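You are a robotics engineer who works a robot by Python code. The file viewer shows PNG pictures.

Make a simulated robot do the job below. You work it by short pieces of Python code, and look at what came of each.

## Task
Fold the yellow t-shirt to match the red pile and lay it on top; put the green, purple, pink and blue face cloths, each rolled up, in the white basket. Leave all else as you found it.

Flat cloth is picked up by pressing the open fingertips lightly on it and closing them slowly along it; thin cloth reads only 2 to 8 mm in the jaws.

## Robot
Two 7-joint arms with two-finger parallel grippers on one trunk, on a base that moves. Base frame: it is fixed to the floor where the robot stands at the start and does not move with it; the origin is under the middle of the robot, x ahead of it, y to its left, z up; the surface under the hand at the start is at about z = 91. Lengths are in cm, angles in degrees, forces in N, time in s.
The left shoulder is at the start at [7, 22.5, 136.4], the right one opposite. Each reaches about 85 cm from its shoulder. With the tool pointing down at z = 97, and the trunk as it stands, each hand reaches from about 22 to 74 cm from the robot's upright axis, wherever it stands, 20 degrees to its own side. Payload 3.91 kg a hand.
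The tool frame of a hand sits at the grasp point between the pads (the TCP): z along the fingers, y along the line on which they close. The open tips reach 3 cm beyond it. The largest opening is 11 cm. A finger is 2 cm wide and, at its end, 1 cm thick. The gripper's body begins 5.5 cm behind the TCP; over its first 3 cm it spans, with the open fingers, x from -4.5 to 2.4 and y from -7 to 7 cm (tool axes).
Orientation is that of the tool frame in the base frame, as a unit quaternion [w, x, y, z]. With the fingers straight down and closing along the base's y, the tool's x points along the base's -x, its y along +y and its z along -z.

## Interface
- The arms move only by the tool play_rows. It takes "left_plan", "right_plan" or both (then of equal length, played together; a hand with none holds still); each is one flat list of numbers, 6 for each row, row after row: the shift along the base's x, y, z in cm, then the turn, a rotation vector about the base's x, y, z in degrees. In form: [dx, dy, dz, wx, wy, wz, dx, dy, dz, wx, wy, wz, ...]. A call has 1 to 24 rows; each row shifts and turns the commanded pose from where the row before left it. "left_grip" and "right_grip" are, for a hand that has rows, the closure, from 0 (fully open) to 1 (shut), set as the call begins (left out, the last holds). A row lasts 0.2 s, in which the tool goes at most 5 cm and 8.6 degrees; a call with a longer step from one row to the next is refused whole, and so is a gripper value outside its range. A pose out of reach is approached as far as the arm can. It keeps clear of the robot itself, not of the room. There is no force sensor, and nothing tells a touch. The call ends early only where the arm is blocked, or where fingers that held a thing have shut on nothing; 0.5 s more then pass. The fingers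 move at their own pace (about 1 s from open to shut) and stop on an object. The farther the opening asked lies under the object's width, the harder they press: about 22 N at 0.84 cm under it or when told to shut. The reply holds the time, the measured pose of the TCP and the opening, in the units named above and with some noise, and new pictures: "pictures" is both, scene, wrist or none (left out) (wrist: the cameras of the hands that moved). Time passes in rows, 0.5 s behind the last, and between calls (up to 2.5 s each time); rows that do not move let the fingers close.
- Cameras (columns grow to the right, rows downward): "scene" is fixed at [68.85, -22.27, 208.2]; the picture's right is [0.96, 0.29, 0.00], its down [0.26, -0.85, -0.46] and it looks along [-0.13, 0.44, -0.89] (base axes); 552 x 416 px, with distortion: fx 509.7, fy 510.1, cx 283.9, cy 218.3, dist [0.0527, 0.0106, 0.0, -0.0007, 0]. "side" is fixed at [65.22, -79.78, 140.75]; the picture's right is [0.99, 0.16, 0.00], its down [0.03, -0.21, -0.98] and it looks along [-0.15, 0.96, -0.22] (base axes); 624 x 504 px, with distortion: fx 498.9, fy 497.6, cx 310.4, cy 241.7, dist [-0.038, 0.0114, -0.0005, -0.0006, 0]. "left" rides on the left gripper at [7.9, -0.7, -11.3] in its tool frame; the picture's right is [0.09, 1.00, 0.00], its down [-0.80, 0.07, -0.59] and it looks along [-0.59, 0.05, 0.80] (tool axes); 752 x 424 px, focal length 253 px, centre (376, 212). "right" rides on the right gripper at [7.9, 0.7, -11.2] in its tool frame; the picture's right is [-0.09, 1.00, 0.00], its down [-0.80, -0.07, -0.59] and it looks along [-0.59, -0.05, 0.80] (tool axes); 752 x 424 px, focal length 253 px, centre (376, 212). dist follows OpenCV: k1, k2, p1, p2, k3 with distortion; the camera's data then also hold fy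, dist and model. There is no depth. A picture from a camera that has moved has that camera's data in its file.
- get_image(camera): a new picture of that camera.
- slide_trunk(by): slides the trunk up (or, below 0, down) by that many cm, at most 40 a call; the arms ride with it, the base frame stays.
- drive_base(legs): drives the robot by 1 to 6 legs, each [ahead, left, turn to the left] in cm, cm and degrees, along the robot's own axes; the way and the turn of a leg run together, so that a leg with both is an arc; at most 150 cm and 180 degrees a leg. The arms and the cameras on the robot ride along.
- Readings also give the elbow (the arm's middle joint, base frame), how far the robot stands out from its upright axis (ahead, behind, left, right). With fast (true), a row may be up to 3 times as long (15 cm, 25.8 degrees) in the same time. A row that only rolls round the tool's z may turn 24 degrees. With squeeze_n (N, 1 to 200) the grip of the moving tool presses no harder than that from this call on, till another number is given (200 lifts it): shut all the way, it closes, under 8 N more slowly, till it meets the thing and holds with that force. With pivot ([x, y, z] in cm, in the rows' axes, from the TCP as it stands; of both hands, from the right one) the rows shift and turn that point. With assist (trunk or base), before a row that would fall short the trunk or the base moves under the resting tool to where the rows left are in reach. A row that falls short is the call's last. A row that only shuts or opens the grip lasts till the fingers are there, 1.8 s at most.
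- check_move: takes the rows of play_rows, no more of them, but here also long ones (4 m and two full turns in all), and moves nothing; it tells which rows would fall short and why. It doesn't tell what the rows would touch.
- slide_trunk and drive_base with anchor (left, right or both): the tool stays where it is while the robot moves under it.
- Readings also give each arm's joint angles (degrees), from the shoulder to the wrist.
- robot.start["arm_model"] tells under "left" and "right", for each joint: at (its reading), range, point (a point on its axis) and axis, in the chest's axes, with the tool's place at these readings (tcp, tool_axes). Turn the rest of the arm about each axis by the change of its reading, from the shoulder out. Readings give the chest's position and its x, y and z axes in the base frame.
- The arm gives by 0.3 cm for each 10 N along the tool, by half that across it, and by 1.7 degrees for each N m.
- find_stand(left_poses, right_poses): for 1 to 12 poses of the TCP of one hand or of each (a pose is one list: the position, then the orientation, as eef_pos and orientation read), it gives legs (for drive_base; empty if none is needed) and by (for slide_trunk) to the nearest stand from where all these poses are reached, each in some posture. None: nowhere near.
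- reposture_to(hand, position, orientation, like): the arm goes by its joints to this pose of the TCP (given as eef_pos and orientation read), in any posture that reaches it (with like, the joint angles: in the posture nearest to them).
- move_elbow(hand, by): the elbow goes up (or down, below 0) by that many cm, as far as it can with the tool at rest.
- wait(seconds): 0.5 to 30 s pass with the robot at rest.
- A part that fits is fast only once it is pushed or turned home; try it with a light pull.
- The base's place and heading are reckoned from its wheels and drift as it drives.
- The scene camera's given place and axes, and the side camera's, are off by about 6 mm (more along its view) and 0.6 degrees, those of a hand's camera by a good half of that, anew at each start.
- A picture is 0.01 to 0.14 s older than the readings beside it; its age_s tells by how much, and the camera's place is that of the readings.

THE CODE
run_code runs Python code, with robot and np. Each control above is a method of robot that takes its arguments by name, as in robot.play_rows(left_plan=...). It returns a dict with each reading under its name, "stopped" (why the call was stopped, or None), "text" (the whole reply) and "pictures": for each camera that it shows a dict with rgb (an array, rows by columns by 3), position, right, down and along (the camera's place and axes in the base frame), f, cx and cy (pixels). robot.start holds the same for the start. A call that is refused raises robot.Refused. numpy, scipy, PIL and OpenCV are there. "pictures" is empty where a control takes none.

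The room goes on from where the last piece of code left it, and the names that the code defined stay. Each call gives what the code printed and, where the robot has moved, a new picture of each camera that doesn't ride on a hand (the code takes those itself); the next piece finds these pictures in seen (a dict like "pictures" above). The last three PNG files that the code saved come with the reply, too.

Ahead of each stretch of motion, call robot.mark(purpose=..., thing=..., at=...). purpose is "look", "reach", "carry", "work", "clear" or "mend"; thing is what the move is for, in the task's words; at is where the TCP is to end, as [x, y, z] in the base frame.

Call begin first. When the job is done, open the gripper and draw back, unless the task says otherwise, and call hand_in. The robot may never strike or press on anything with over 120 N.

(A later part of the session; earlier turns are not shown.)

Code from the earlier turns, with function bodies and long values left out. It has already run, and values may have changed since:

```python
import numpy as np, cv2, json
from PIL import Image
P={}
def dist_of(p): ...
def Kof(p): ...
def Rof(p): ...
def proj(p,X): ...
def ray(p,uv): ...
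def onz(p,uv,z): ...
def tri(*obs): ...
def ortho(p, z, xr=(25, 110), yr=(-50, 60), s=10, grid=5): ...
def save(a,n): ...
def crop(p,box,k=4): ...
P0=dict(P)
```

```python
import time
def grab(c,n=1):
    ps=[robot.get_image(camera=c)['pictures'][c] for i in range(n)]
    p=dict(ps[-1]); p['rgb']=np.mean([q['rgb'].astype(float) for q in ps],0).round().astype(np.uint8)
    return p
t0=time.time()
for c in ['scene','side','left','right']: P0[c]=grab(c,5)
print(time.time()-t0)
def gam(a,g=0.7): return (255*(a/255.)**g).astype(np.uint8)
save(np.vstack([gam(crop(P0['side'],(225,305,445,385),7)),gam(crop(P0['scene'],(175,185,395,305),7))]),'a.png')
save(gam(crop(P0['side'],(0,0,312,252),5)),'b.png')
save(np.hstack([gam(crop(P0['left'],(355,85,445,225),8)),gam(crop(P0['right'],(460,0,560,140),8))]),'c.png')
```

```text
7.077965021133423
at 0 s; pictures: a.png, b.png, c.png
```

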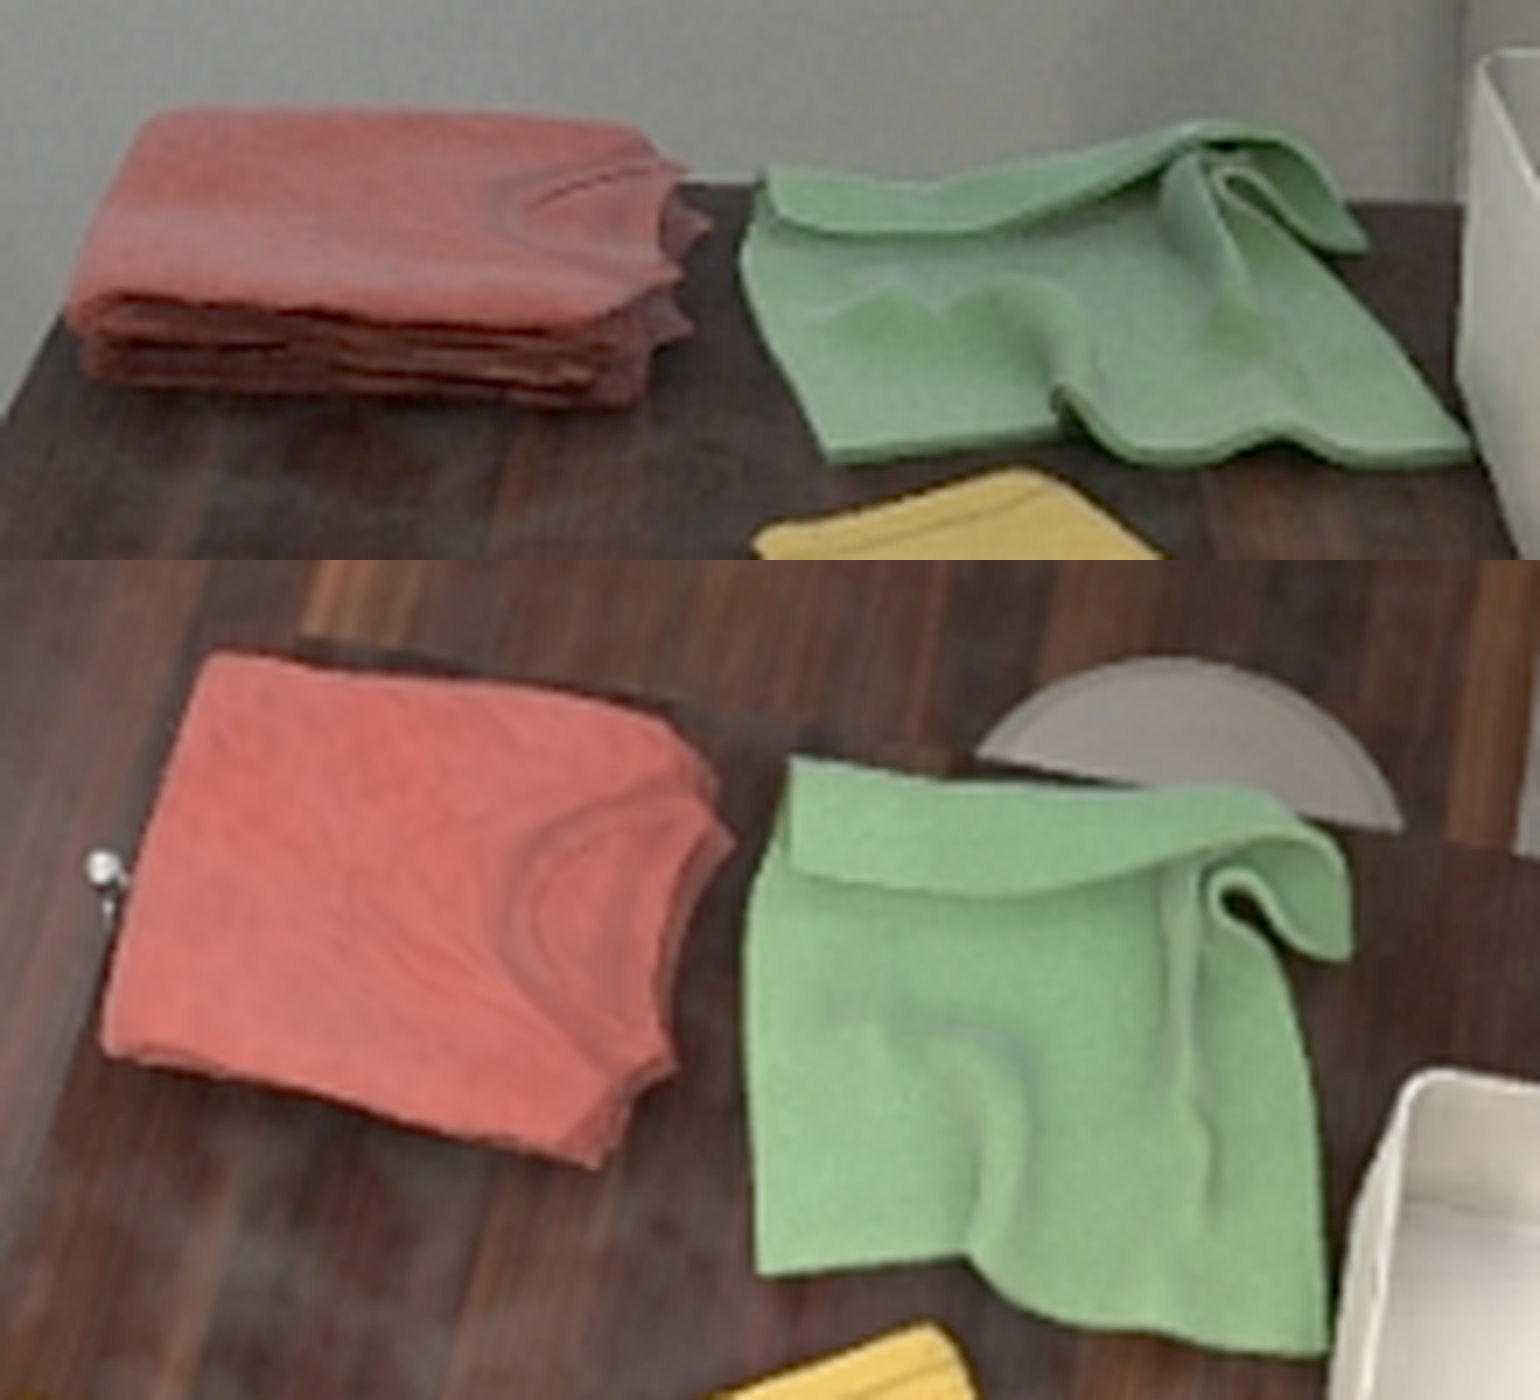

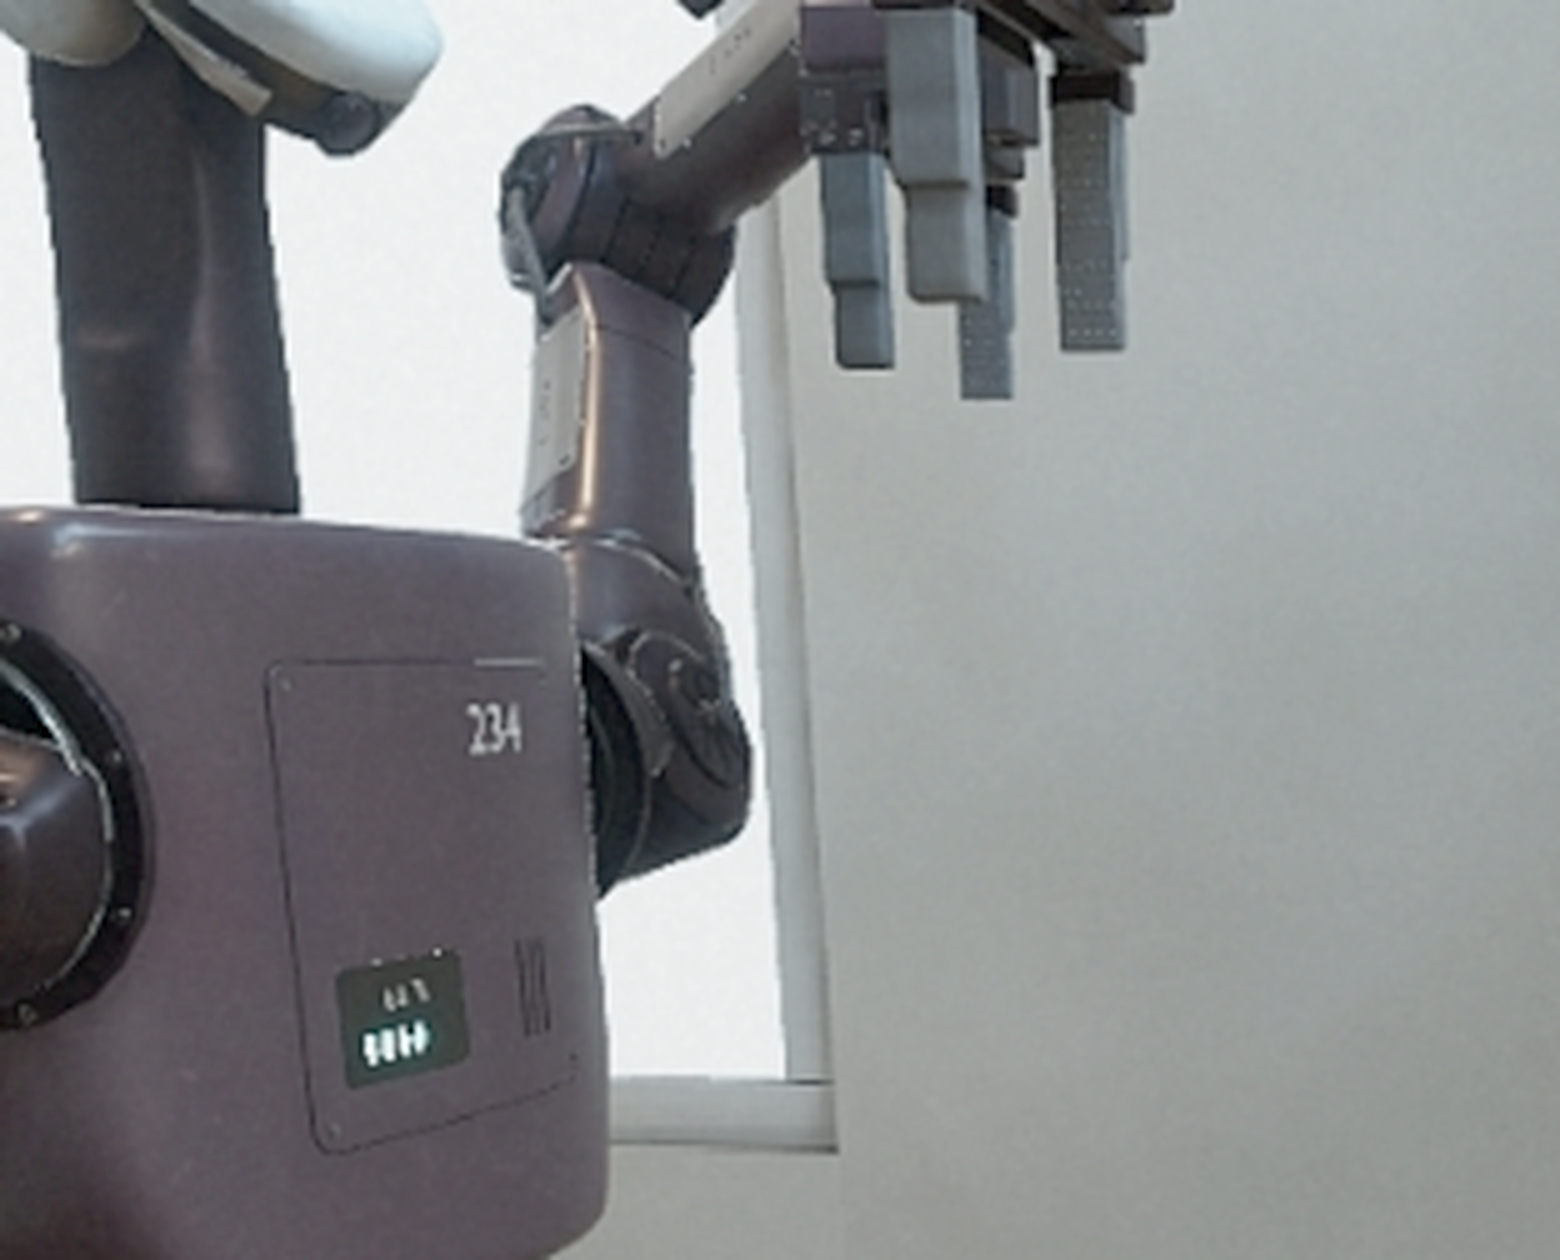

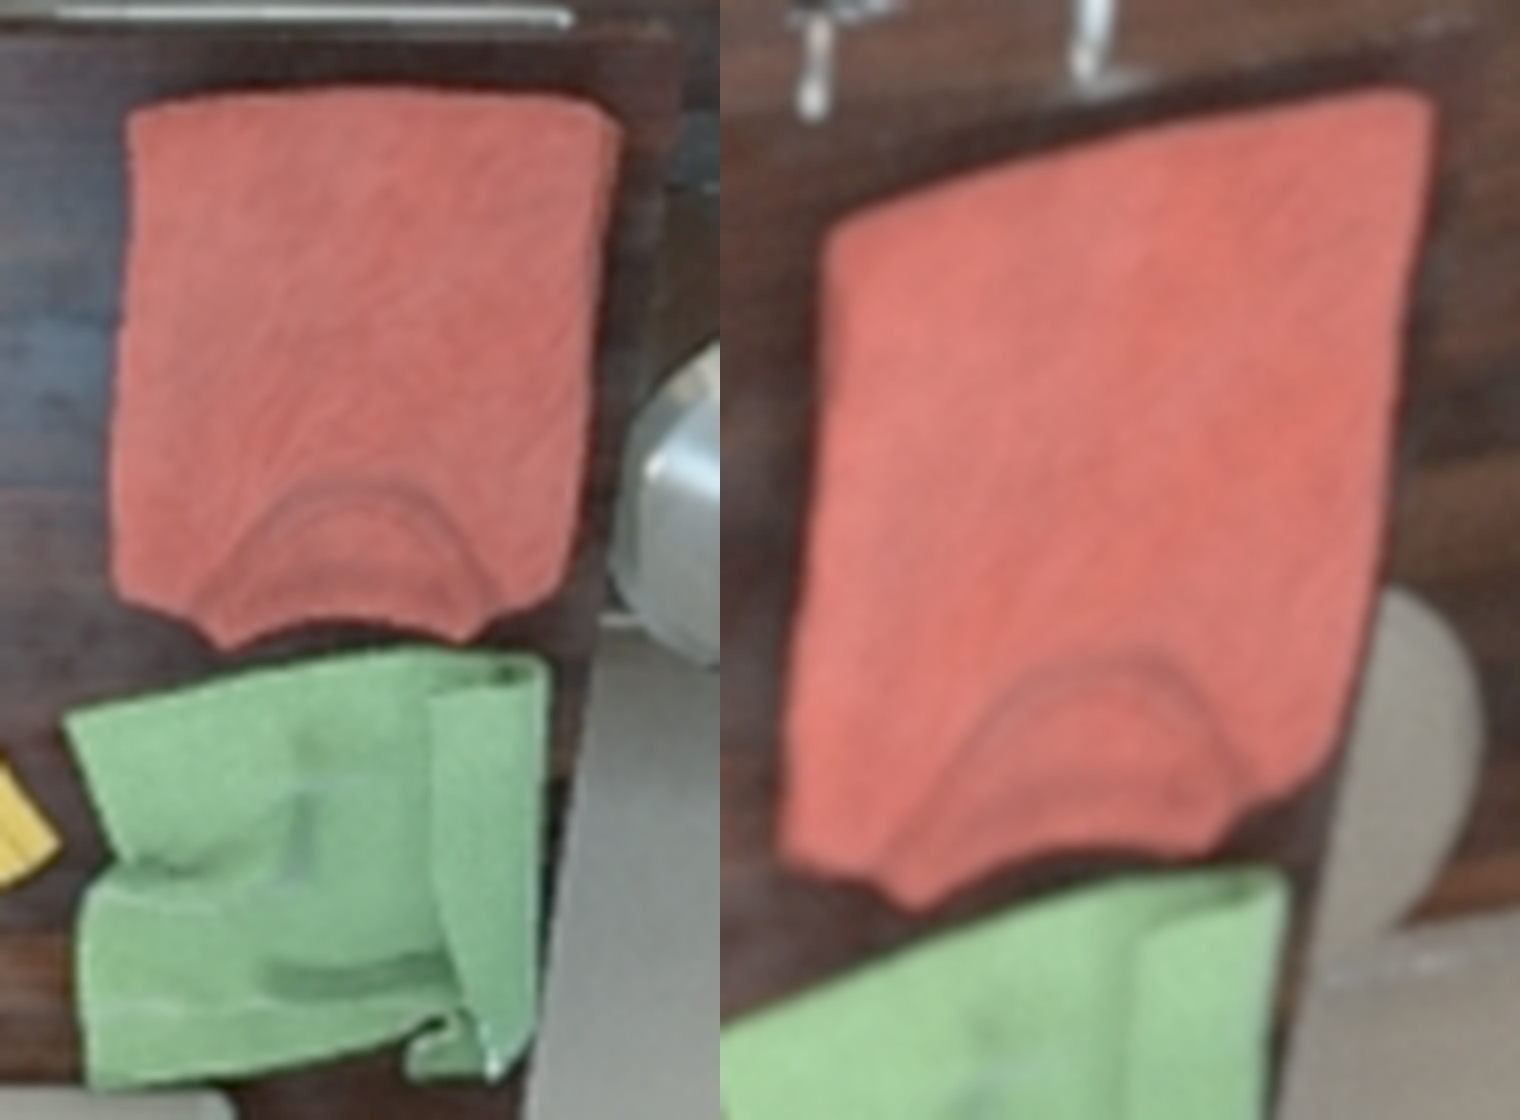

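```python
lib = r'''
from scipy.spatial.transform import Rotation as Ro, Slerp
from scipy.optimize import least_squares
def q2R(q): return Ro.from_quat([q[1],q[2],q[3],q[0]]).as_matrix()
def R2q(R):
    q=Ro.from_matrix(R).as_quat(); return [float(q[3]),float(q[0]),float(q[1]),float(q[2])]
def rot(ax,deg):
    ax=np.array(ax,float); return Ro.from_rotvec(ax/np.linalg.norm(ax)*np.radians(deg)).as_matrix()
RD=np.diag([-1.,1,-1]); Z=np.array([0,0,1.])
AM=robot.start['arm_model']
def fk(h,q,chest=None):
    m=AM[h]; R=np.eye(3); t=np.zeros(3); pts=[]
    for i in range(7):
        a=np.array(m['axis'][i]); p=np.array(m['point'][i])
        pts.append(R@p+t)
        Ri=rot(a,q[i]-m['at'][i]); t=R@(p-Ri@p)+t; R=R@Ri
    c=np.array(ST['chest position']) if chest is None else np.array(chest)
    A=np.array(ST['chest axes']).T
    return c+A@(R@np.array(m['tcp'])+t), A@R@np.array(m['tool_axes']).T, c+np.array(pts)@A.T
def ik(h,p,R,q0,chest=None,w=0.003):
    rg=np.array(AM[h]['range']); q0=np.clip(np.array(q0,float),rg[:,0]+1.1,rg[:,1]-1.1)
    def f(q):
        a,B,_=fk(h,q,chest)
        return np.r_[a-p,np.degrees(Ro.from_matrix(B@R.T).as_rotvec())*.3,w*(q-q0)]
    s=least_squares(f,q0,bounds=(rg[:,0]+1,rg[:,1]-1),max_nfev=60)
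    return s.x, float(np.linalg.norm(s.fun[:6]))
TH=4.5
U=rot(Z,TH)@np.array([1.,0,0]); V=rot(Z,TH)@np.array([0,1.,0]); O=np.array([35.1,-9.3,0])
def W(u,v,z): return O+u*U+v*V+z*Z
def UV(p): d=np.array(p,float)-O; return np.array([d@U,d@V,d[2]]).round(2)
def ori(yaw=0,fwd=0,left=0):
    # tool down, turned by yaw from the counter's axes; then its top leans forward (+u) by fwd, and to the left (+v) by left
    return rot(U,-left)@rot(V,fwd)@rot(Z,TH+yaw)@RD
def tcp_of(tip,R): return np.array(tip,float)-3*R[:,2]
def meas(h): return np.array(ST[h+'_eef_pos'],float), q2R(ST[h+'_orientation'])
def tipm(h): p,R=meas(h); return p+3*R[:,2]
def sync(h=None):
    for k in ([h] if h else ['left','right']): CMD[k]=meas(k)
def status():
    for h in ['left','right']:
        p,R=meas(h); cp,cR=CMD[h]
        print(h,'tip uvz',UV(p+3*R[:,2]),'w',ST[h+'_gripper_width'],'err',(p-cp).round(2),round(float(np.degrees(Ro.from_matrix(R@cR.T).magnitude())),1),'q',ST[h+'_joint angles'],'elb',ST[h+'_elbow'])
    print('t',ST['t'],'chest',ST['chest position'],'base',ST['robot x, y, heading'])
def upd(r):
    for k,v in r.items():
        if k not in('pictures','text'): ST[k]=v
    if r.get('stopped'): print('STOPPED',r['stopped']); print(r['text'])
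    return r
def rows_of(start,poses):
    out=[];p,R=start
    for a,B in poses:
        out+=list(a-p)+list(np.degrees(Ro.from_matrix(B@R.T).as_rotvec())); p,R=a,B
    return [round(float(x),4) for x in out]
def dense(start,wps,smooth=True):
    # wps: (tip,R); returns function s->(tip,R), knots 0..n
    from scipy.interpolate import PchipInterpolator
    P_=np.array([start[0]+3*start[1][:,2]]+[w[0] for w in wps]); Rs=Ro.from_matrix([start[1]]+[w[1] for w in wps])
    k=np.arange(len(P_)); sl=Slerp(k,Rs)
    if smooth and len(P_)>2: ip=PchipInterpolator(k,P_)
    else: ip=lambda s: np.stack([np.interp(s,k,P_[:,i]) for i in range(3)],-1)
    s=np.linspace(0,len(wps),60*len(wps)+1)
    Rm=sl(s); T=ip(s); return s,T-3*Rm.as_matrix()[:,:,2],Rm
def plan(left=None,right=None,v=4.0,w=7.5,smooth=True,start=None):
    start=start or CMD; D={}
    for h,wp in (('left',left),('right',right)):
        if wp: D[h]=dense(start[h],wp,smooth)
    c=None
    for h,(s,T,Rm) in D.items():
        ci=np.maximum(np.linalg.norm(np.diff(T,axis=0),axis=1)/v,np.degrees((Rm[1:]*Rm[:-1].inv()).magnitude())/w)
        c=ci if c is None else np.maximum(c,ci)
    C=np.r_[0,np.cumsum(c+1e-6)]; L=C[-1]
    n=max(1,int(np.ceil(L+(1.0 if L>1 else 0))))
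    sp=np.ones(n)
    if n>2: sp[0]=sp[-1]=.5
    t=np.cumsum(sp)/sp.sum()*L
    out={}
    for h,(s,T,Rm) in D.items():
        si=np.clip(np.interp(t,C,s),0,s[-1]); si[-1]=s[-1]
        sl=Slerp(s,Rm)(si).as_matrix()
        out[h]=[(np.array([np.interp(x,s,T[:,i]) for i in range(3)]),sl[j]) for j,x in enumerate(si)]
    return out
def G(width): return float(np.clip(1-width/11.,0,1))
def play(pl,lw=None,rw=None,pictures=None,**kw):
    n=len(next(iter(pl.values()))); r=None
    nc=int(np.ceil(n/24)); m=int(np.ceil(n/nc))
    for i in range(0,n,m):
        a=dict(kw)
        for h in pl:
            a[h+'_plan']=rows_of(CMD[h],pl[h][i:i+m])
            g={'left':lw,'right':rw}[h]
            if g is not None: a[h+'_grip']=G(g)
        if pictures and i+m>=n: a['pictures']=pictures
        r=upd(robot.play_rows(**a))
        for h in pl: CMD[h]=pl[h][i:i+m][-1]
        if r.get('stopped'): raise RuntimeError('stopped: '+str(r['stopped']))
        for h in pl:
            if np.linalg.norm(meas(h)[0]-CMD[h][0])>1.0: print(r['text']); raise RuntimeError('short '+h)
    return r
def go(left=None,right=None,lw=None,rw=None,v=4.0,w=7.5,smooth=True,**kw):
    return play(plan(left,right,v,w,smooth),lw,rw,**kw)
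def grip(lw=None,rw=None,n=1,**kw):
    pl={h:[CMD[h]]*n for h,g in (('left',lw),('right',rw)) if g is not None}
    return play(pl,lw,rw,**kw)
def chk(left=None,right=None):
    a={}
    for h,wp in (('left',left),('right',right)):
        if wp: a[h+'_plan']=rows_of(CMD[h],[(tcp_of(t,R),R) for t,R in wp])
    r=robot.check_move(**a); print(r['text']); return r
def mark(purpose,thing,at): robot.mark(purpose=purpose,thing=thing,at=[round(float(x),1) for x in at])
def orth(p,z,ur=(-5,65),vr=(-30,50),s=12,grid=5):
    H=int((ur[1]-ur[0])*s);Wd=int((vr[1]-vr[0])*s)
    us=ur[1]-(np.arange(H)+.5)/s; vs=vr[1]-(np.arange(Wd)+.5)/s
    A,B=np.meshgrid(us,vs,indexing='ij')
    X=O+A.reshape(-1,1)*U+B.reshape(-1,1)*V+z*Z
    uv=proj(p,X).astype(np.float32)
    im=cv2.remap(np.ascontiguousarray(p['rgb']),uv[:,0].reshape(H,Wd),uv[:,1].reshape(H,Wd),cv2.INTER_CUBIC)
    im=gam(im,.85)
    if grid:
        ov=im.copy()
        xs=range(int(np.ceil(ur[0]/grid)*grid),int(ur[1])+1,grid); ys=range(int(np.ceil(vr[0]/grid)*grid),int(vr[1])+1,grid)
        for x in xs: r=int((ur[1]-x)*s); cv2.line(ov,(0,r),(Wd,r),(255,255,255) if x%10==0 else (0,255,255),1)
        for y in ys: c=int((vr[1]-y)*s); cv2.line(ov,(c,0),(c,H),(255,255,255) if y%10==0 else (0,255,255),1)
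        im=cv2.addWeighted(im,.7,ov,.3,0)
        for x in xs: cv2.putText(im,str(x),(2,int((ur[1]-x)*s)-2),0,.45,(255,255,255),1)
        for y in ys: cv2.putText(im,str(y),(int((vr[1]-y)*s)+2,12),0,.45,(255,255,255),1)
    return im
'''
ST={k:v for k,v in robot.start.items() if k not in('pictures','text','arm_model')}; CMD={}
exec(lib); sync(); status()
for h in ['left','right']:
    print(fk(h,ST[h+'_joint angles'])[0])
S,D_,L_,R_=P0['scene'],P0['side'],P0['left'],P0['right']
sc=lambda x,y:((x+.5)/3-.5,(y+.5)/3-.5)
sd=lambda x,y:(150+(x+.5)/3-.5,130+(y+.5)/3-.5)
hc=lambda x,y:((x+.5)/2-.5,(y+.5)/2-.5)
pts={'hemL':[(S,sc(532,916)),(D_,sd(213,775)),(L_,hc(657,195)),(R_,hc(841,80))],
'hemR':[(D_,sd(57,1103)),(L_,hc(435,191)),(R_,hc(600,128))],
'colL':[(S,sc(1018,1156)),(D_,sd(864,892)),(L_,hc(622,428)),(R_,hc(797,377))],
'slvU':[(S,sc(925,882)),(D_,sd(668,726)),(L_,hc(725,380)),(R_,hc(911,301))],
'slvL':[(S,sc(809,925)),(D_,sd(547,755)),(L_,hc(693,337)),(R_,hc(877,252))],
'redcolR':[(S,sc(812,771)),(D_,sd(517,638)),(L_,hc(767,333)),(R_,hc(969,228))],
'rednearR':[(S,sc(570,764)),(D_,sd(252,660)),(L_,hc(742,198)),(R_,hc(947,57))],
'rednearL':[(S,sc(615,597)),(D_,sd(292,573)),(L_,hc(863,197)),(R_,hc(1097,24))],
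'bask near-right':[(S,sc(1072,1225)),(D_,sd(957,764))],
'bask near-left':[(S,sc(1132,776)),(D_,sd(862,548))],
'bask far-left':[(S,sc(1338,813)),(D_,sd(1075,553))],
'rail right':[(S,sc(1258,1210)),(D_,sd(1122,134))],
'rail left wall':[(S,sc(1535,290)),(D_,sd(1040,70))],
'pink near right corner':[(S,sc(1177,1168)),(D_,sd(1047,355))],
'blue near right corner':[(S,sc(1231,697)),(D_,sd(931,253))],
}
for k,o in pts.items():
    X,e=tri(*o); print(k,X,UV(X),e)
save(np.vstack([np.hstack([orth(S,91.1,s=10),orth(D_,91.1,s=10)]),np.hstack([orth(L_,91.1,s=10),orth(R_,91.1,s=10)])]),'a.png')
```

```text
left tip uvz [ -8.1   28.25 151.26] w 11.0 err [0. 0. 0.] 0.0 q [18.5, 146.3, 25.4, 107.2, 53.3, 115.2, -92.9] elb [0.6, 38.4, 161.1]
right tip uvz [  2.59   4.66 150.35] w 11.0 err [0. 0. 0.] 0.0 q [164.4, 12.3, -138.0, 78.8, 70.0, 110.8, -71.7] elb [16.4, -27.6, 164.5]
t 0.0 chest [0.32, 0.1, 136.34] base [0.01, -0.15, -0.0]
[ 24.43477617  18.12935711 154.35369395]
[ 36.94695571  -4.50997526 153.45153431]
hemL [33.64  6.01 91.05] [-0.25 15.38 91.05] [0.41, 0.13, 0.46, 0.76]
hemR [ 35.93 -24.1   90.8 ] [ -0.33 -14.82  90.8 ] [0.3, 0.43, 0.53]
colL [74.73 -0.93 90.94] [40.16  5.23 90.94] [0.37, 0.11, 0.84, 0.87]
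slvU [62.67 17.17 91.19] [29.56 24.23 91.19] [0.33, 0.25, 0.58, 0.76]
slvL [54.82 11.45 91.28] [21.29 19.14 91.28] [0.41, 0.25, 0.46, 0.91]
redcolR [51.46 22.85 94.53] [18.83 30.77 94.53] [0.58, 0.13, 0.34, 0.81]
rednearR [32.52 17.73 93.85] [-0.45 27.15 93.85] [0.41, 0.05, 0.44, 0.79]
rednearL [30.91 33.29 94.46] [-0.84 42.79 94.46] [0.31, 0.2, 0.37, 0.75]
bask near-right [ 78.68  -5.94 102.05] [ 4.3710e+01 -7.0000e-02  1.0205e+02] [0.18, 0.18]
bask near-left [ 76.24  26.09 102.01] [ 43.79  32.05 102.01] [0.09, 0.09]
bask far-left [ 91.44  27.62 101.89] [ 59.06  32.39 101.89] [0.19, 0.19]
rail right [ 83.42  -7.94 135.07] [ 48.28  -2.44 135.07] [0.15, 0.15]
rail left wall [ 90.41  48.54 135.64] [ 59.68  53.32 135.64] [0.21, 0.21]
pink near right corner [ 81.43  -4.98 123.93] [ 46.53   0.67 123.93] [0.01, 0.01]
blue near right corner [ 79.29  22.65 124.46] [ 46.56  28.38 124.46] [0.05, 0.05]
at 0 s; pictures: a.png
```

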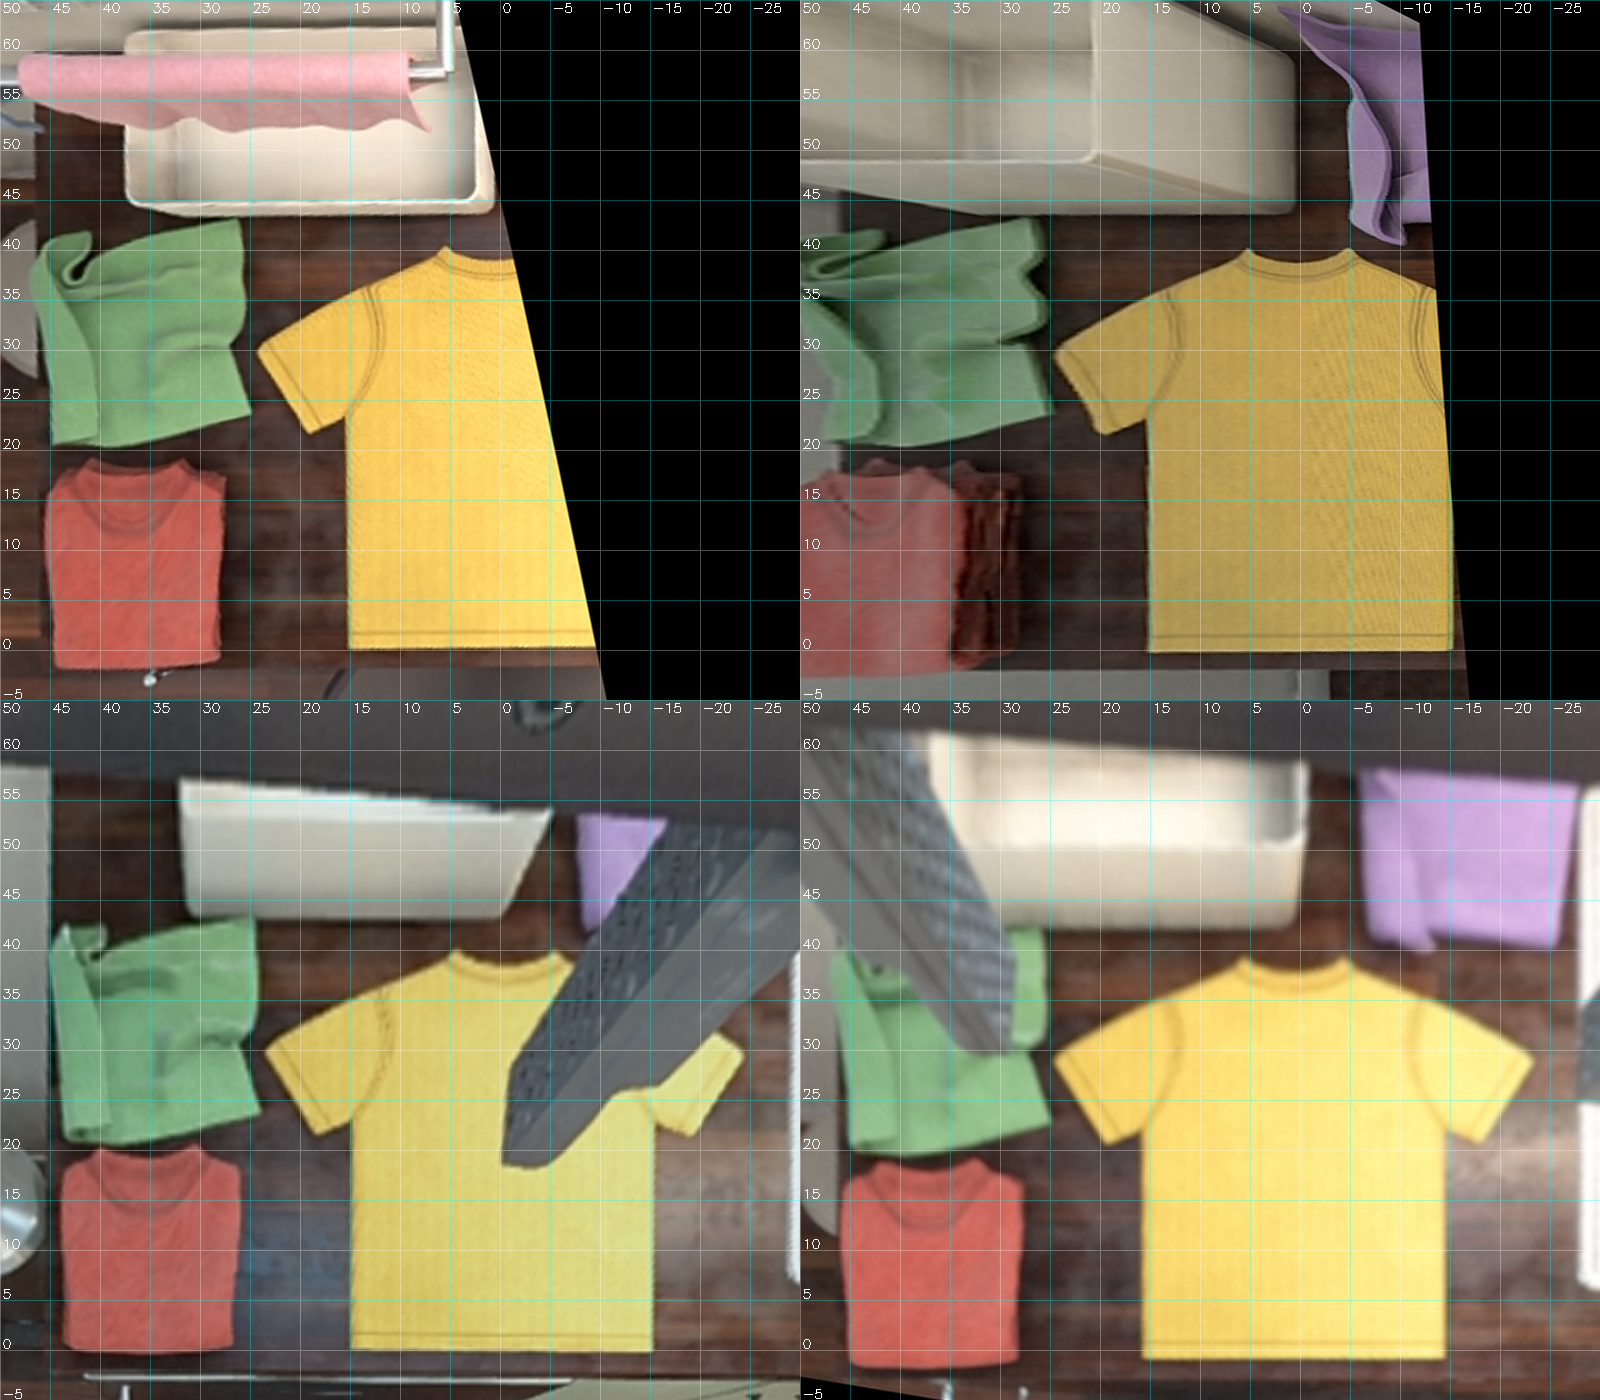

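```python
R0=ori()
r=chk(left=[(W(28,22,101),R0),(W(28,22,91),R0),(W(28,8.7,104),R0),(W(28,-5,93),ori(left=-30))],
      right=[(W(2,13,101),R0),(W(2,13,91),R0),(W(2,8.7,96),R0),(W(2,3,93),ori(left=-30))])
print({k:v for k,v in r.items() if k!='text'})
r=chk(left=[(W(2,-13,101),R0),(W(2,-13,91),R0),(W(2,-8.7,96),R0),(W(2,-3,93),ori(left=30))],
      right=[(W(28,-22,101),R0),(W(28,-22,91),R0),(W(28,-8.7,104),R0),(W(28,5,93),ori(left=30))])
def track(h,pl,q=None,chest=None,every=3):
    q=np.array(ST[h+'_joint angles'] if q is None else q,float)
    for i,(p,R) in enumerate(pl):
        q,e=ik(h,p,R,q,chest)
        if i%every==0 or i==len(pl)-1: print(h,i,p.round(0),q.round(0),round(e,2),'elb',fk(h,q,chest)[2][3].round(0))
    return q
pl=plan(left=[(W(28,22,99),R0)],right=[(W(2,13,99),R0)])
for h in pl: track(h,pl[h])
```

```text
left hand would fall short: row 1, 2, 3, 4 (row 1: joint 2, 6 at its end (1 is at the shoulder); short by 57.6 cm and 5.0 degrees; no clear posture reaches the last pose from here; it does with the base 14.1 cm ahead and -14.1 to the left; with assist the robot looks for a place from which the rows are in reach)
right hand would fall short: row 1, 2, 3, 4 (row 1: joint 3, 5 at its end (1 is at the shoulder); short by 46.9 cm and 4.0 degrees; another posture of the arm reaches the last pose; with assist the robot looks for a place from which the rows are in reach)
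{'stopped': None, 'left hand would fall short': 'row 1, 2, 3, 4 (row 1: joint 2, 6 at its end (1 is at the shoulder); short by 57.6 cm and 5.0 degrees; no clear posture reaches the last pose from here; it does with the base 14.1 cm ahead and -14.1 to the left; with assist the robot looks for a place from which the rows are in reach)', 'right hand would fall short': 'row 1, 2, 3, 4 (row 1: joint 3, 5 at its end (1 is at the shoulder); short by 46.9 cm and 4.0 degrees; another posture of the arm reaches the last pose; with assist the robot looks for a place from which the rows are in reach)', 'pictures': {}}
left hand would fall short: row 1, 2, 3, 4 (row 1: joint 2, 5, 6 at its end (1 is at the shoulder); short by 59.4 cm and 4.0 degrees; another posture of the arm reaches the last pose; with assist the robot looks for a place from which the rows are in reach)
right hand would fall short: row 1, 2, 3, 4 (row 1: joint 3, 5 at its end (1 is at the shoulder); short by 57.7 cm and 4.0 degrees; no clear posture reaches the last pose from here; it does with the base 10.0 cm ahead and 0.0 to the left; it does with the tool turned by [23.0, -17.0, 11.0] degrees about the base axes; with assist the robot looks for a place from which the rows are in reach)
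left 0 [ 26.  18. 153.] [ 14. 146.  24. 108.  65. 114. -82.] 0.49 elb [  3.  39. 161.]
left 3 [ 33.  17. 143.] [ -9. 146.  26. 104.  83. 114. -67.] 5.0 elb [ 13.  39. 161.]
left 6 [ 40.  17. 133.] [-36. 146.  29.  91.  83. 114. -72.] 9.84 elb [ 23.  38. 156.]
left 9 [ 46.  16. 123.] [-61. 146.  36.  71.  83. 114. -81.] 12.85 elb [ 30.  38. 147.]
left 12 [ 53.  16. 113.] [-65. 146.  31.  65.  83. 114. -88.] 17.69 elb [ 31.  38. 146.]
left 15 [ 60.  15. 104.] [ -65.  146.   43.   99.  -37.    8. -171.] 11.91 elb [ 31.  38. 146.]
left 16 [ 61.  15. 102.] [ -65.  146.   39.   97.  -32.    9. -171.] 12.69 elb [ 31.  38. 146.]
right 0 [ 37.  -4. 152.] [ 164.   10. -141.   80.   77.  108.  -68.] 0.0 elb [ 16. -26. 165.]
right 3 [ 37.  -3. 142.] [ 158.    2. -146.   82.   83.  103.  -64.] 3.74 elb [ 20. -22. 164.]
right 6 [ 37.  -1. 132.] [ 145.   -6. -146.   79.   83.  104.  -62.] 7.66 elb [ 25. -18. 160.]
right 9 [ 37.   0. 123.] [ 127.  -13. -146.   69.   83.  110.  -57.] 10.72 elb [ 31. -14. 152.]
right 12 [ 36.   2. 113.] [ 105.  -18. -146.   55.   83.  114.  -56.] 12.65 elb [ 35. -12. 142.]
right 15 [ 36.   4. 104.] [  80.  -18. -146.   32.   83.  114.  -67.] 14.06 elb [ 35. -12. 130.]
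right 16 [ 36.   4. 102.] [  75.  -18. -146.   25.   83.  114.  -70.] 14.15 elb [ 34. -12. 127.]
at 0 s; pictures: scene, side
```

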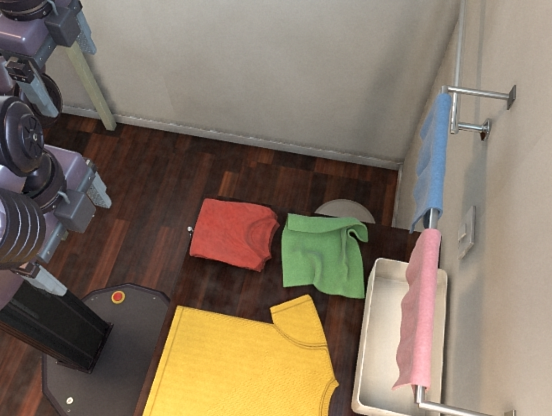

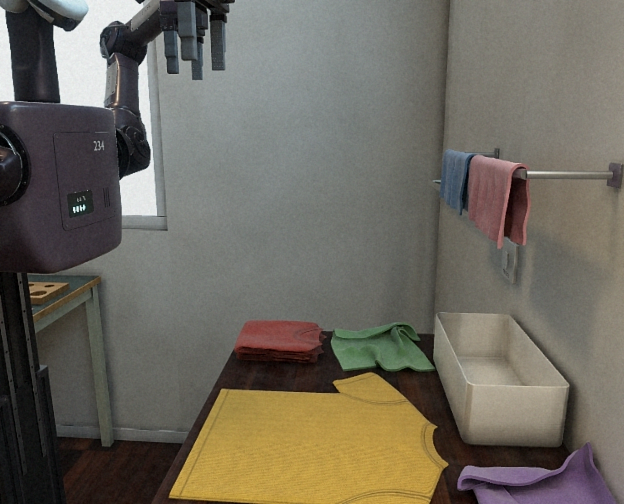

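```python
lib2=r'''
AX={h:np.array(AM[h]['axis'])/np.linalg.norm(AM[h]['axis'],axis=1)[:,None] for h in AM}
PT={h:np.array(AM[h]['point']) for h in AM}; AT={h:np.array(AM[h]['at']) for h in AM}; RG={h:np.array(AM[h]['range']) for h in AM}
def skew(a): return np.array([[0,-a[2],a[1]],[a[2],0,-a[0]],[-a[1],a[0],0]])
KK={h:[(skew(a),skew(a)@skew(a)) for a in AX[h]] for h in AM}
I3=np.eye(3)
def fkj(h,q,chest=None):
    R=I3;t=np.zeros(3);pts=np.zeros((7,3));ax=np.zeros((7,3)); d=np.radians(q-AT[h]); s=np.sin(d); c=np.cos(d)
    for i in range(7):
        p=PT[h][i]; pts[i]=R@p+t; ax[i]=R@AX[h][i]
        Ri=I3+s[i]*KK[h][i][0]+(1-c[i])*KK[h][i][1]; t=R@(p-Ri@p)+t; R=R@Ri
    ch=np.array(ST['chest position'] if chest is None else chest,float); A=np.array(ST['chest axes']).T
    return ch+A@(R@np.array(AM[h]['tcp'])+t), A@R@np.array(AM[h]['tool_axes']).T, ch+pts@A.T, ax@A.T
def rlog(M):
    v=np.array([M[2,1]-M[1,2],M[0,2]-M[2,0],M[1,0]-M[0,1]])/2; s=np.linalg.norm(v); c=(np.trace(M)-1)/2
    return v if s<1e-9 else v/s*np.arctan2(s,c)
def ikj(h,p,R,q,chest=None,it=60,null=0.15):
    q=np.array(q,float); lo,hi=RG[h][:,0]+1,RG[h][:,1]-1; mid=(lo+hi)/2; half=(hi-lo)/2
    for k in range(it):
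        a,B,pts,ax=fkj(h,q,chest)
        e=np.r_[p-a,20*rlog(R@B.T)]
        J=np.vstack([np.cross(ax,a-pts).T,20*ax.T])
        free=np.ones(7)
        for rep in range(3):
            Jf=J*free; Ji=Jf.T@np.linalg.inv(Jf@Jf.T+1.0*np.eye(6))
            x=(q-mid)/half; g=-(x**5)*free*(null if k<it-8 else 0)
            dq=Ji@e+(np.eye(7)-Ji@Jf)@g
            m=np.abs(dq).max(); 
            if m>.3: dq*=.3/m
            qn=q+np.degrees(dq); bad=((qn<lo)|(qn>hi))&((q<=lo+1e-6)|(q>=hi-1e-6))&(free>0)
            if not bad.any(): break
            free[bad]=0
        q=np.clip(qn,lo,hi)
    a,B,pts,ax=fkj(h,q,chest)
    return q,float(np.linalg.norm(np.r_[p-a,20*rlog(R@B.T)]))
def marg(h,q): return float(np.min(np.minimum(q-RG[h][:,0],RG[h][:,1]-q)))
def iks(h,tip,R,chest=None,n=25,seed=0):
    rs=np.random.RandomState(seed); out=[]
    for i in range(n):
        q,e=ikj(h,tcp_of(tip,R),R,rs.uniform(RG[h][:,0],RG[h][:,1]),chest)
        if e<.2 and not any(np.abs(q-o).max()<25 for o in out): out.append(q)
    return sorted(out,key=lambda q:-marg(h,q))
def show(h,q,chest=None):
    pts=fkj(h,q,chest)[2]; print('  ',h,q.round(0),'m',round(marg(h,q)),'elb',pts[3].round(0),'w5',pts[4].round(0))
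def track(h,pl,q=None,chest=None,every=3,it=14):
    q=np.array(ST[h+'_joint angles'] if q is None else q,float); worst=0; mm=99
    for i,(p,R) in enumerate(pl):
        q,e=ikj(h,p,R,q,chest,it=it); worst=max(worst,e); mm=min(mm,marg(h,q))
        if every and (i%every==0 or i==len(pl)-1): print(h,i,UV(p).round(0),q.round(0),round(e,2),'elb',fkj(h,q,chest)[2][3].round(0))
    return q,round(worst,2),round(mm)
'''
exec(lib2)
for cz in [136.3,125,115]:
    ch=[.3,.1,cz]; print('CHEST',cz)
    for h,tip,R in [('left',W(28,22,91),R0),('left',W(28,-5,93),ori(left=-20)),('right',W(2,13,91),R0),('right',W(2,3,93),ori(left=-20))]:
        print(h,UV(tip))
        for q in iks(h,tip,R,ch): show(h,q,ch)
```

```text
CHEST 136.3
left [28. 22. 91.]
   left [ 43.  -0.  -3.  45. -57. -88.  64.] m 23 elb [ 29.  22. 116.] w5 [ 58.  21. 113.]
   left [ 37.  -3.  -2.  56. -28. -93.  36.] m 20 elb [ 26.  21. 113.] w5 [ 55.  19. 113.]
   left [ 35.  -5.  -8.  58.   8. -93.   6.] m 18 elb [ 26.  20. 113.] w5 [ 54.  15. 113.]
   left [ 40.  -9. -11.  50.  48. -90. -30.] m 14 elb [ 27.  18. 115.] w5 [ 55.  11. 113.]
   left [ 61. -22.  40.  28.  79. -45. -75.] m 1 elb [ 32.  12. 124.] w5 [ 60.  10. 118.]
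left [28. -5. 93.]
right [ 2. 13. 91.]
   right [   5.   -0.  -48.  100.   16. -104.   27.] m 11 elb [ 11. -21. 107.] w5 [ 30.  -0. 111.]
   right [ 101.   -8. -133.   97.  -45.    6. -171.] m 1 elb [ 36. -17. 140.] w5 [ 35.   4. 120.]
right [ 2.  3. 93.]
   right [ -11.   -9.  -17.  114.   32. -105.  -21.] m 10 elb [  3. -17. 107.] w5 [ 30. -11. 113.]
CHEST 125
left [28. 22. 91.]
   left [  39.   -4.  -10.   71.   10. -110.    5.] m 5 elb [ 27.  20. 103.] w5 [ 54.  15. 110.]
left [28. -5. 93.]
right [ 2. 13. 91.]
   right [ 118.   -3. -125.  108.  -47.   17. -165.] m 7 elb [ 34. -19. 138.] w5 [ 34.   3. 120.]
right [ 2.  3. 93.]
CHEST 115
left [28. 22. 91.]
left [28. -5. 93.]
right [ 2. 13. 91.]
   right [ 133.    1. -119.  112.  -48.   30. -164.] m 8 elb [ 30. -21. 135.] w5 [ 33.   2. 119.]
right [ 2.  3. 93.]
at 0 s; pictures: none, as the robot has not moved
```

```python
for z in [0,10,20,30]:
    print(z,[onz(L_,hc(*p),z).round(0)[:2] for p in [(572,10),(600,52),(645,84),(712,88),(765,45),(790,5)]],[onz(S,sc(*p),z).round(0)[:2] for p in [(510,905),(485,873),(385,850),(290,868),(127,1070),(130,1180)]])
save(np.vstack([gam(crop(L_,(220,0,460,100),6),.5),gam(crop(R_,(300,0,540,100),6),.5)]),'a.png')
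def stand(u,v,hd=0,z=136.34):
    ST['chest position']=list(W(u,v,z)+rot(Z,TH+hd)@np.array([.3,.2,0])); ST['chest axes']=rot(Z,TH+hd).T.tolist()
keep=dict(ST)
for cz in [136.3,142]:
  stand(-32,0,0,cz); print('CZ',cz)
  for h,tip,R in [('left',W(27,21.5,91),R0),('left',W(27,8.7,104),ori(fwd=-10)),('left',W(27,-5,93),ori(left=-20,fwd=-15)),('left',W(27,-5,93),ori(left=-30,fwd=-25)),('right',W(2,13,91),R0),('right',W(2,8.7,96),R0),('right',W(2,3,93),ori(left=-30)),
                 ('left',W(2,6,92),ori(yaw=-90)),('left',W(36,6,94),ori(yaw=-90,fwd=-10))]:
    print(h,UV(tip))
    for q in iks(h,tip,R,n=14)[:2]: show(h,q)
ST.update(keep)
```

```text
0 [array([ 13., -29.]), array([ 21., -23.]), array([ 27., -11.]), array([26.,  7.]), array([16., 21.]), array([ 7., 26.])] [array([ 3., 28.]), array([-2., 32.]), array([-17.,  31.]), array([-28.,  24.]), array([-36.,  -7.]), array([-29., -19.])]
10 [array([ 13., -26.]), array([ 21., -20.]), array([26., -9.]), array([26.,  8.]), array([16., 20.]), array([ 8., 26.])] [array([ 7., 26.]), array([ 2., 29.]), array([-13.,  28.]), array([-24.,  22.]), array([-31.,  -8.]), array([-24., -19.])]
20 [array([ 13., -23.]), array([ 20., -18.]), array([26., -8.]), array([25.,  8.]), array([16., 20.]), array([ 8., 25.])] [array([10., 23.]), array([ 5., 26.]), array([-9., 26.]), array([-19.,  20.]), array([-26.,  -8.]), array([-19., -19.])]
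30 [array([ 13., -20.]), array([ 20., -15.]), array([25., -6.]), array([25.,  9.]), array([16., 20.]), array([ 9., 25.])] [array([13., 21.]), array([ 8., 24.]), array([-4., 23.]), array([-14.,  18.]), array([-21.,  -9.]), array([-15., -20.])]
CZ 136.3
left [27.  21.5 91. ]
   left [ 33.  -1. -10.  61.  47. -96. -38.] m 19 elb [ 26.  12. 112.] w5 [ 55.   9. 112.]
   left [ 30.  -1.   6.  65. -32. -96.  27.] m 19 elb [ 25.  13. 111.] w5 [ 53.  17. 112.]
left [ 27.    8.7 104. ]
   left [  93.   19. -102.   74.  -74.   -2.  145.] m 10 elb [ 37.  21. 138.] w5 [ 56.   1. 133.]
   left [  30.   -5.  -18.   86.    6. -107.   13.] m 8 elb [ 25.   9. 112.] w5 [ 51.   2. 122.]
left [27. -5. 93.]
   left [ 46. -16. -49.  44. -16. -90.  58.] m 7 elb [ 31.   4. 118.] w5 [ 53. -14. 114.]
   left [ 44. -17. -52.  44.  16. -90.  30.] m 6 elb [ 30.   2. 117.] w5 [ 51. -16. 113.]
left [27. -5. 93.]
   left [ 48. -15. -65.  44. -11. -90.  61.] m 8 elb [ 31.   4. 118.] w5 [ 50. -17. 112.]
   left [ 45. -17. -68.  43.  19. -89.  34.] m 6 elb [ 30.   3. 117.] w5 [ 48. -18. 110.]
right [ 2. 13. 91.]
   right [  10.  -10.  -56.   88.   15. -102.   42.] m 13 elb [ 18. -26. 108.] w5 [ 31.  -2. 111.]
   right [  92.  -19. -125.   83.  -55.    7. -167.] m 4 elb [ 39. -20. 136.] w5 [ 35.   4. 120.]
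right [ 2.   8.7 96. ]
   right [ 104.  -12. -123.   97.  -53.    9. -162.] m 10 elb [ 40. -24. 142.] w5 [ 35.  -1. 125.]
   right [   9.   -5.  -54.  101.   14. -111.   41.] m 4 elb [ 18. -29. 107.] w5 [ 31.  -5. 115.]
right [ 2.  3. 93.]
   right [-17. -19. -25. 112.  51. -96. -32.] m 4 elb [  5. -24. 109.] w5 [ 31. -14. 113.]
left [ 2.  6. 92.]
   left [ -10.    5.  -30.  116.   -2. -105.  -57.] m 10 elb [  5.  13. 106.] w5 [ 30.   0. 112.]
   left [  -3.   12.  -41.  115.   25. -106.  -72.] m 9 elb [  8.  16. 107.] w5 [ 30.  -2. 112.]
left [36.  6. 94.]
   left [ 51.  -7. -17.  38. -28. -77. -45.] m 16 elb [ 33.   9. 119.] w5 [ 61.   4. 116.]
   left [ 47. -12. -13.  42.  10. -80. -82.] m 11 elb [ 32.   6. 118.] w5 [ 59.  -0. 116.]
CZ 142
left [27.  21.5 91. ]
   left [ 33.   5.  -1.  52. -42. -84.  40.] m 28 elb [ 26.  15. 118.] w5 [ 54.  19. 114.]
   left [ 33.  -6.  -1.  52.  43. -83. -39.] m 17 elb [ 27.   9. 118.] w5 [ 55.   9. 114.]
left [ 27.    8.7 104. ]
   left [ 27.  -6. -12.  81. -15. -99.  28.] m 16 elb [ 24.   9. 116.] w5 [ 51.   4. 123.]
   left [  31.   -3.  -28.   77.   44. -100.  -16.] m 15 elb [ 25.  10. 117.] w5 [ 51.  -1. 123.]
left [27. -5. 93.]
   left [ 48. -20. -52.  28. -11. -78.  57.] m 3 elb [ 31.   1. 124.] w5 [ 53. -15. 116.]
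left [27. -5. 93.]
   left [ 48. -22. -69.  26.  -9. -78.  62.] m 1 elb [ 30.   0. 125.] w5 [ 50. -17. 113.]
right [ 2. 13. 91.]
   right [  8. -10. -54.  80.   9. -93.  46.] m 13 elb [ 17. -26. 113.] w5 [ 31.  -2. 113.]
   right [  9. -13. -59.  76.  41. -93.  19.] m 10 elb [ 17. -25. 114.] w5 [ 29.   1. 113.]
right [ 2.   8.7 96. ]
   right [   6.   -4.  -53.   95.   14. -102.   40.] m 13 elb [ 16. -30. 113.] w5 [ 31.  -6. 116.]
   right [  11.   -3.  -61.   93.   39. -104.   23.] m 11 elb [ 18. -30. 113.] w5 [ 30.  -4. 116.]
right [ 2.  3. 93.]
   right [-11. -22.   6.  98. -83. -81.  73.] m 1 elb [  8. -23. 114.] w5 [ 36. -24. 110.]
left [ 2.  6. 92.]
   left [-11.   4. -27. 108. -13. -96. -50.] m 19 elb [  4.  12. 112.] w5 [ 31.   1. 113.]
   left [ -7.   9. -39. 107.  24. -96. -75.] m 19 elb [  6.  15. 112.] w5 [ 29.  -2. 113.]
left [36.  6. 94.]
   left [ 53.  -9. -19.  24. -16. -67. -55.] m 14 elb [ 33.   8. 126.] w5 [ 60.   3. 118.]
   left [ 71. -15. 146.   9.  34.  45. 145.] m 1 elb [ 36.   7. 131.] w5 [ 62.   3. 120.]
at 0 s; pictures: a.png
```

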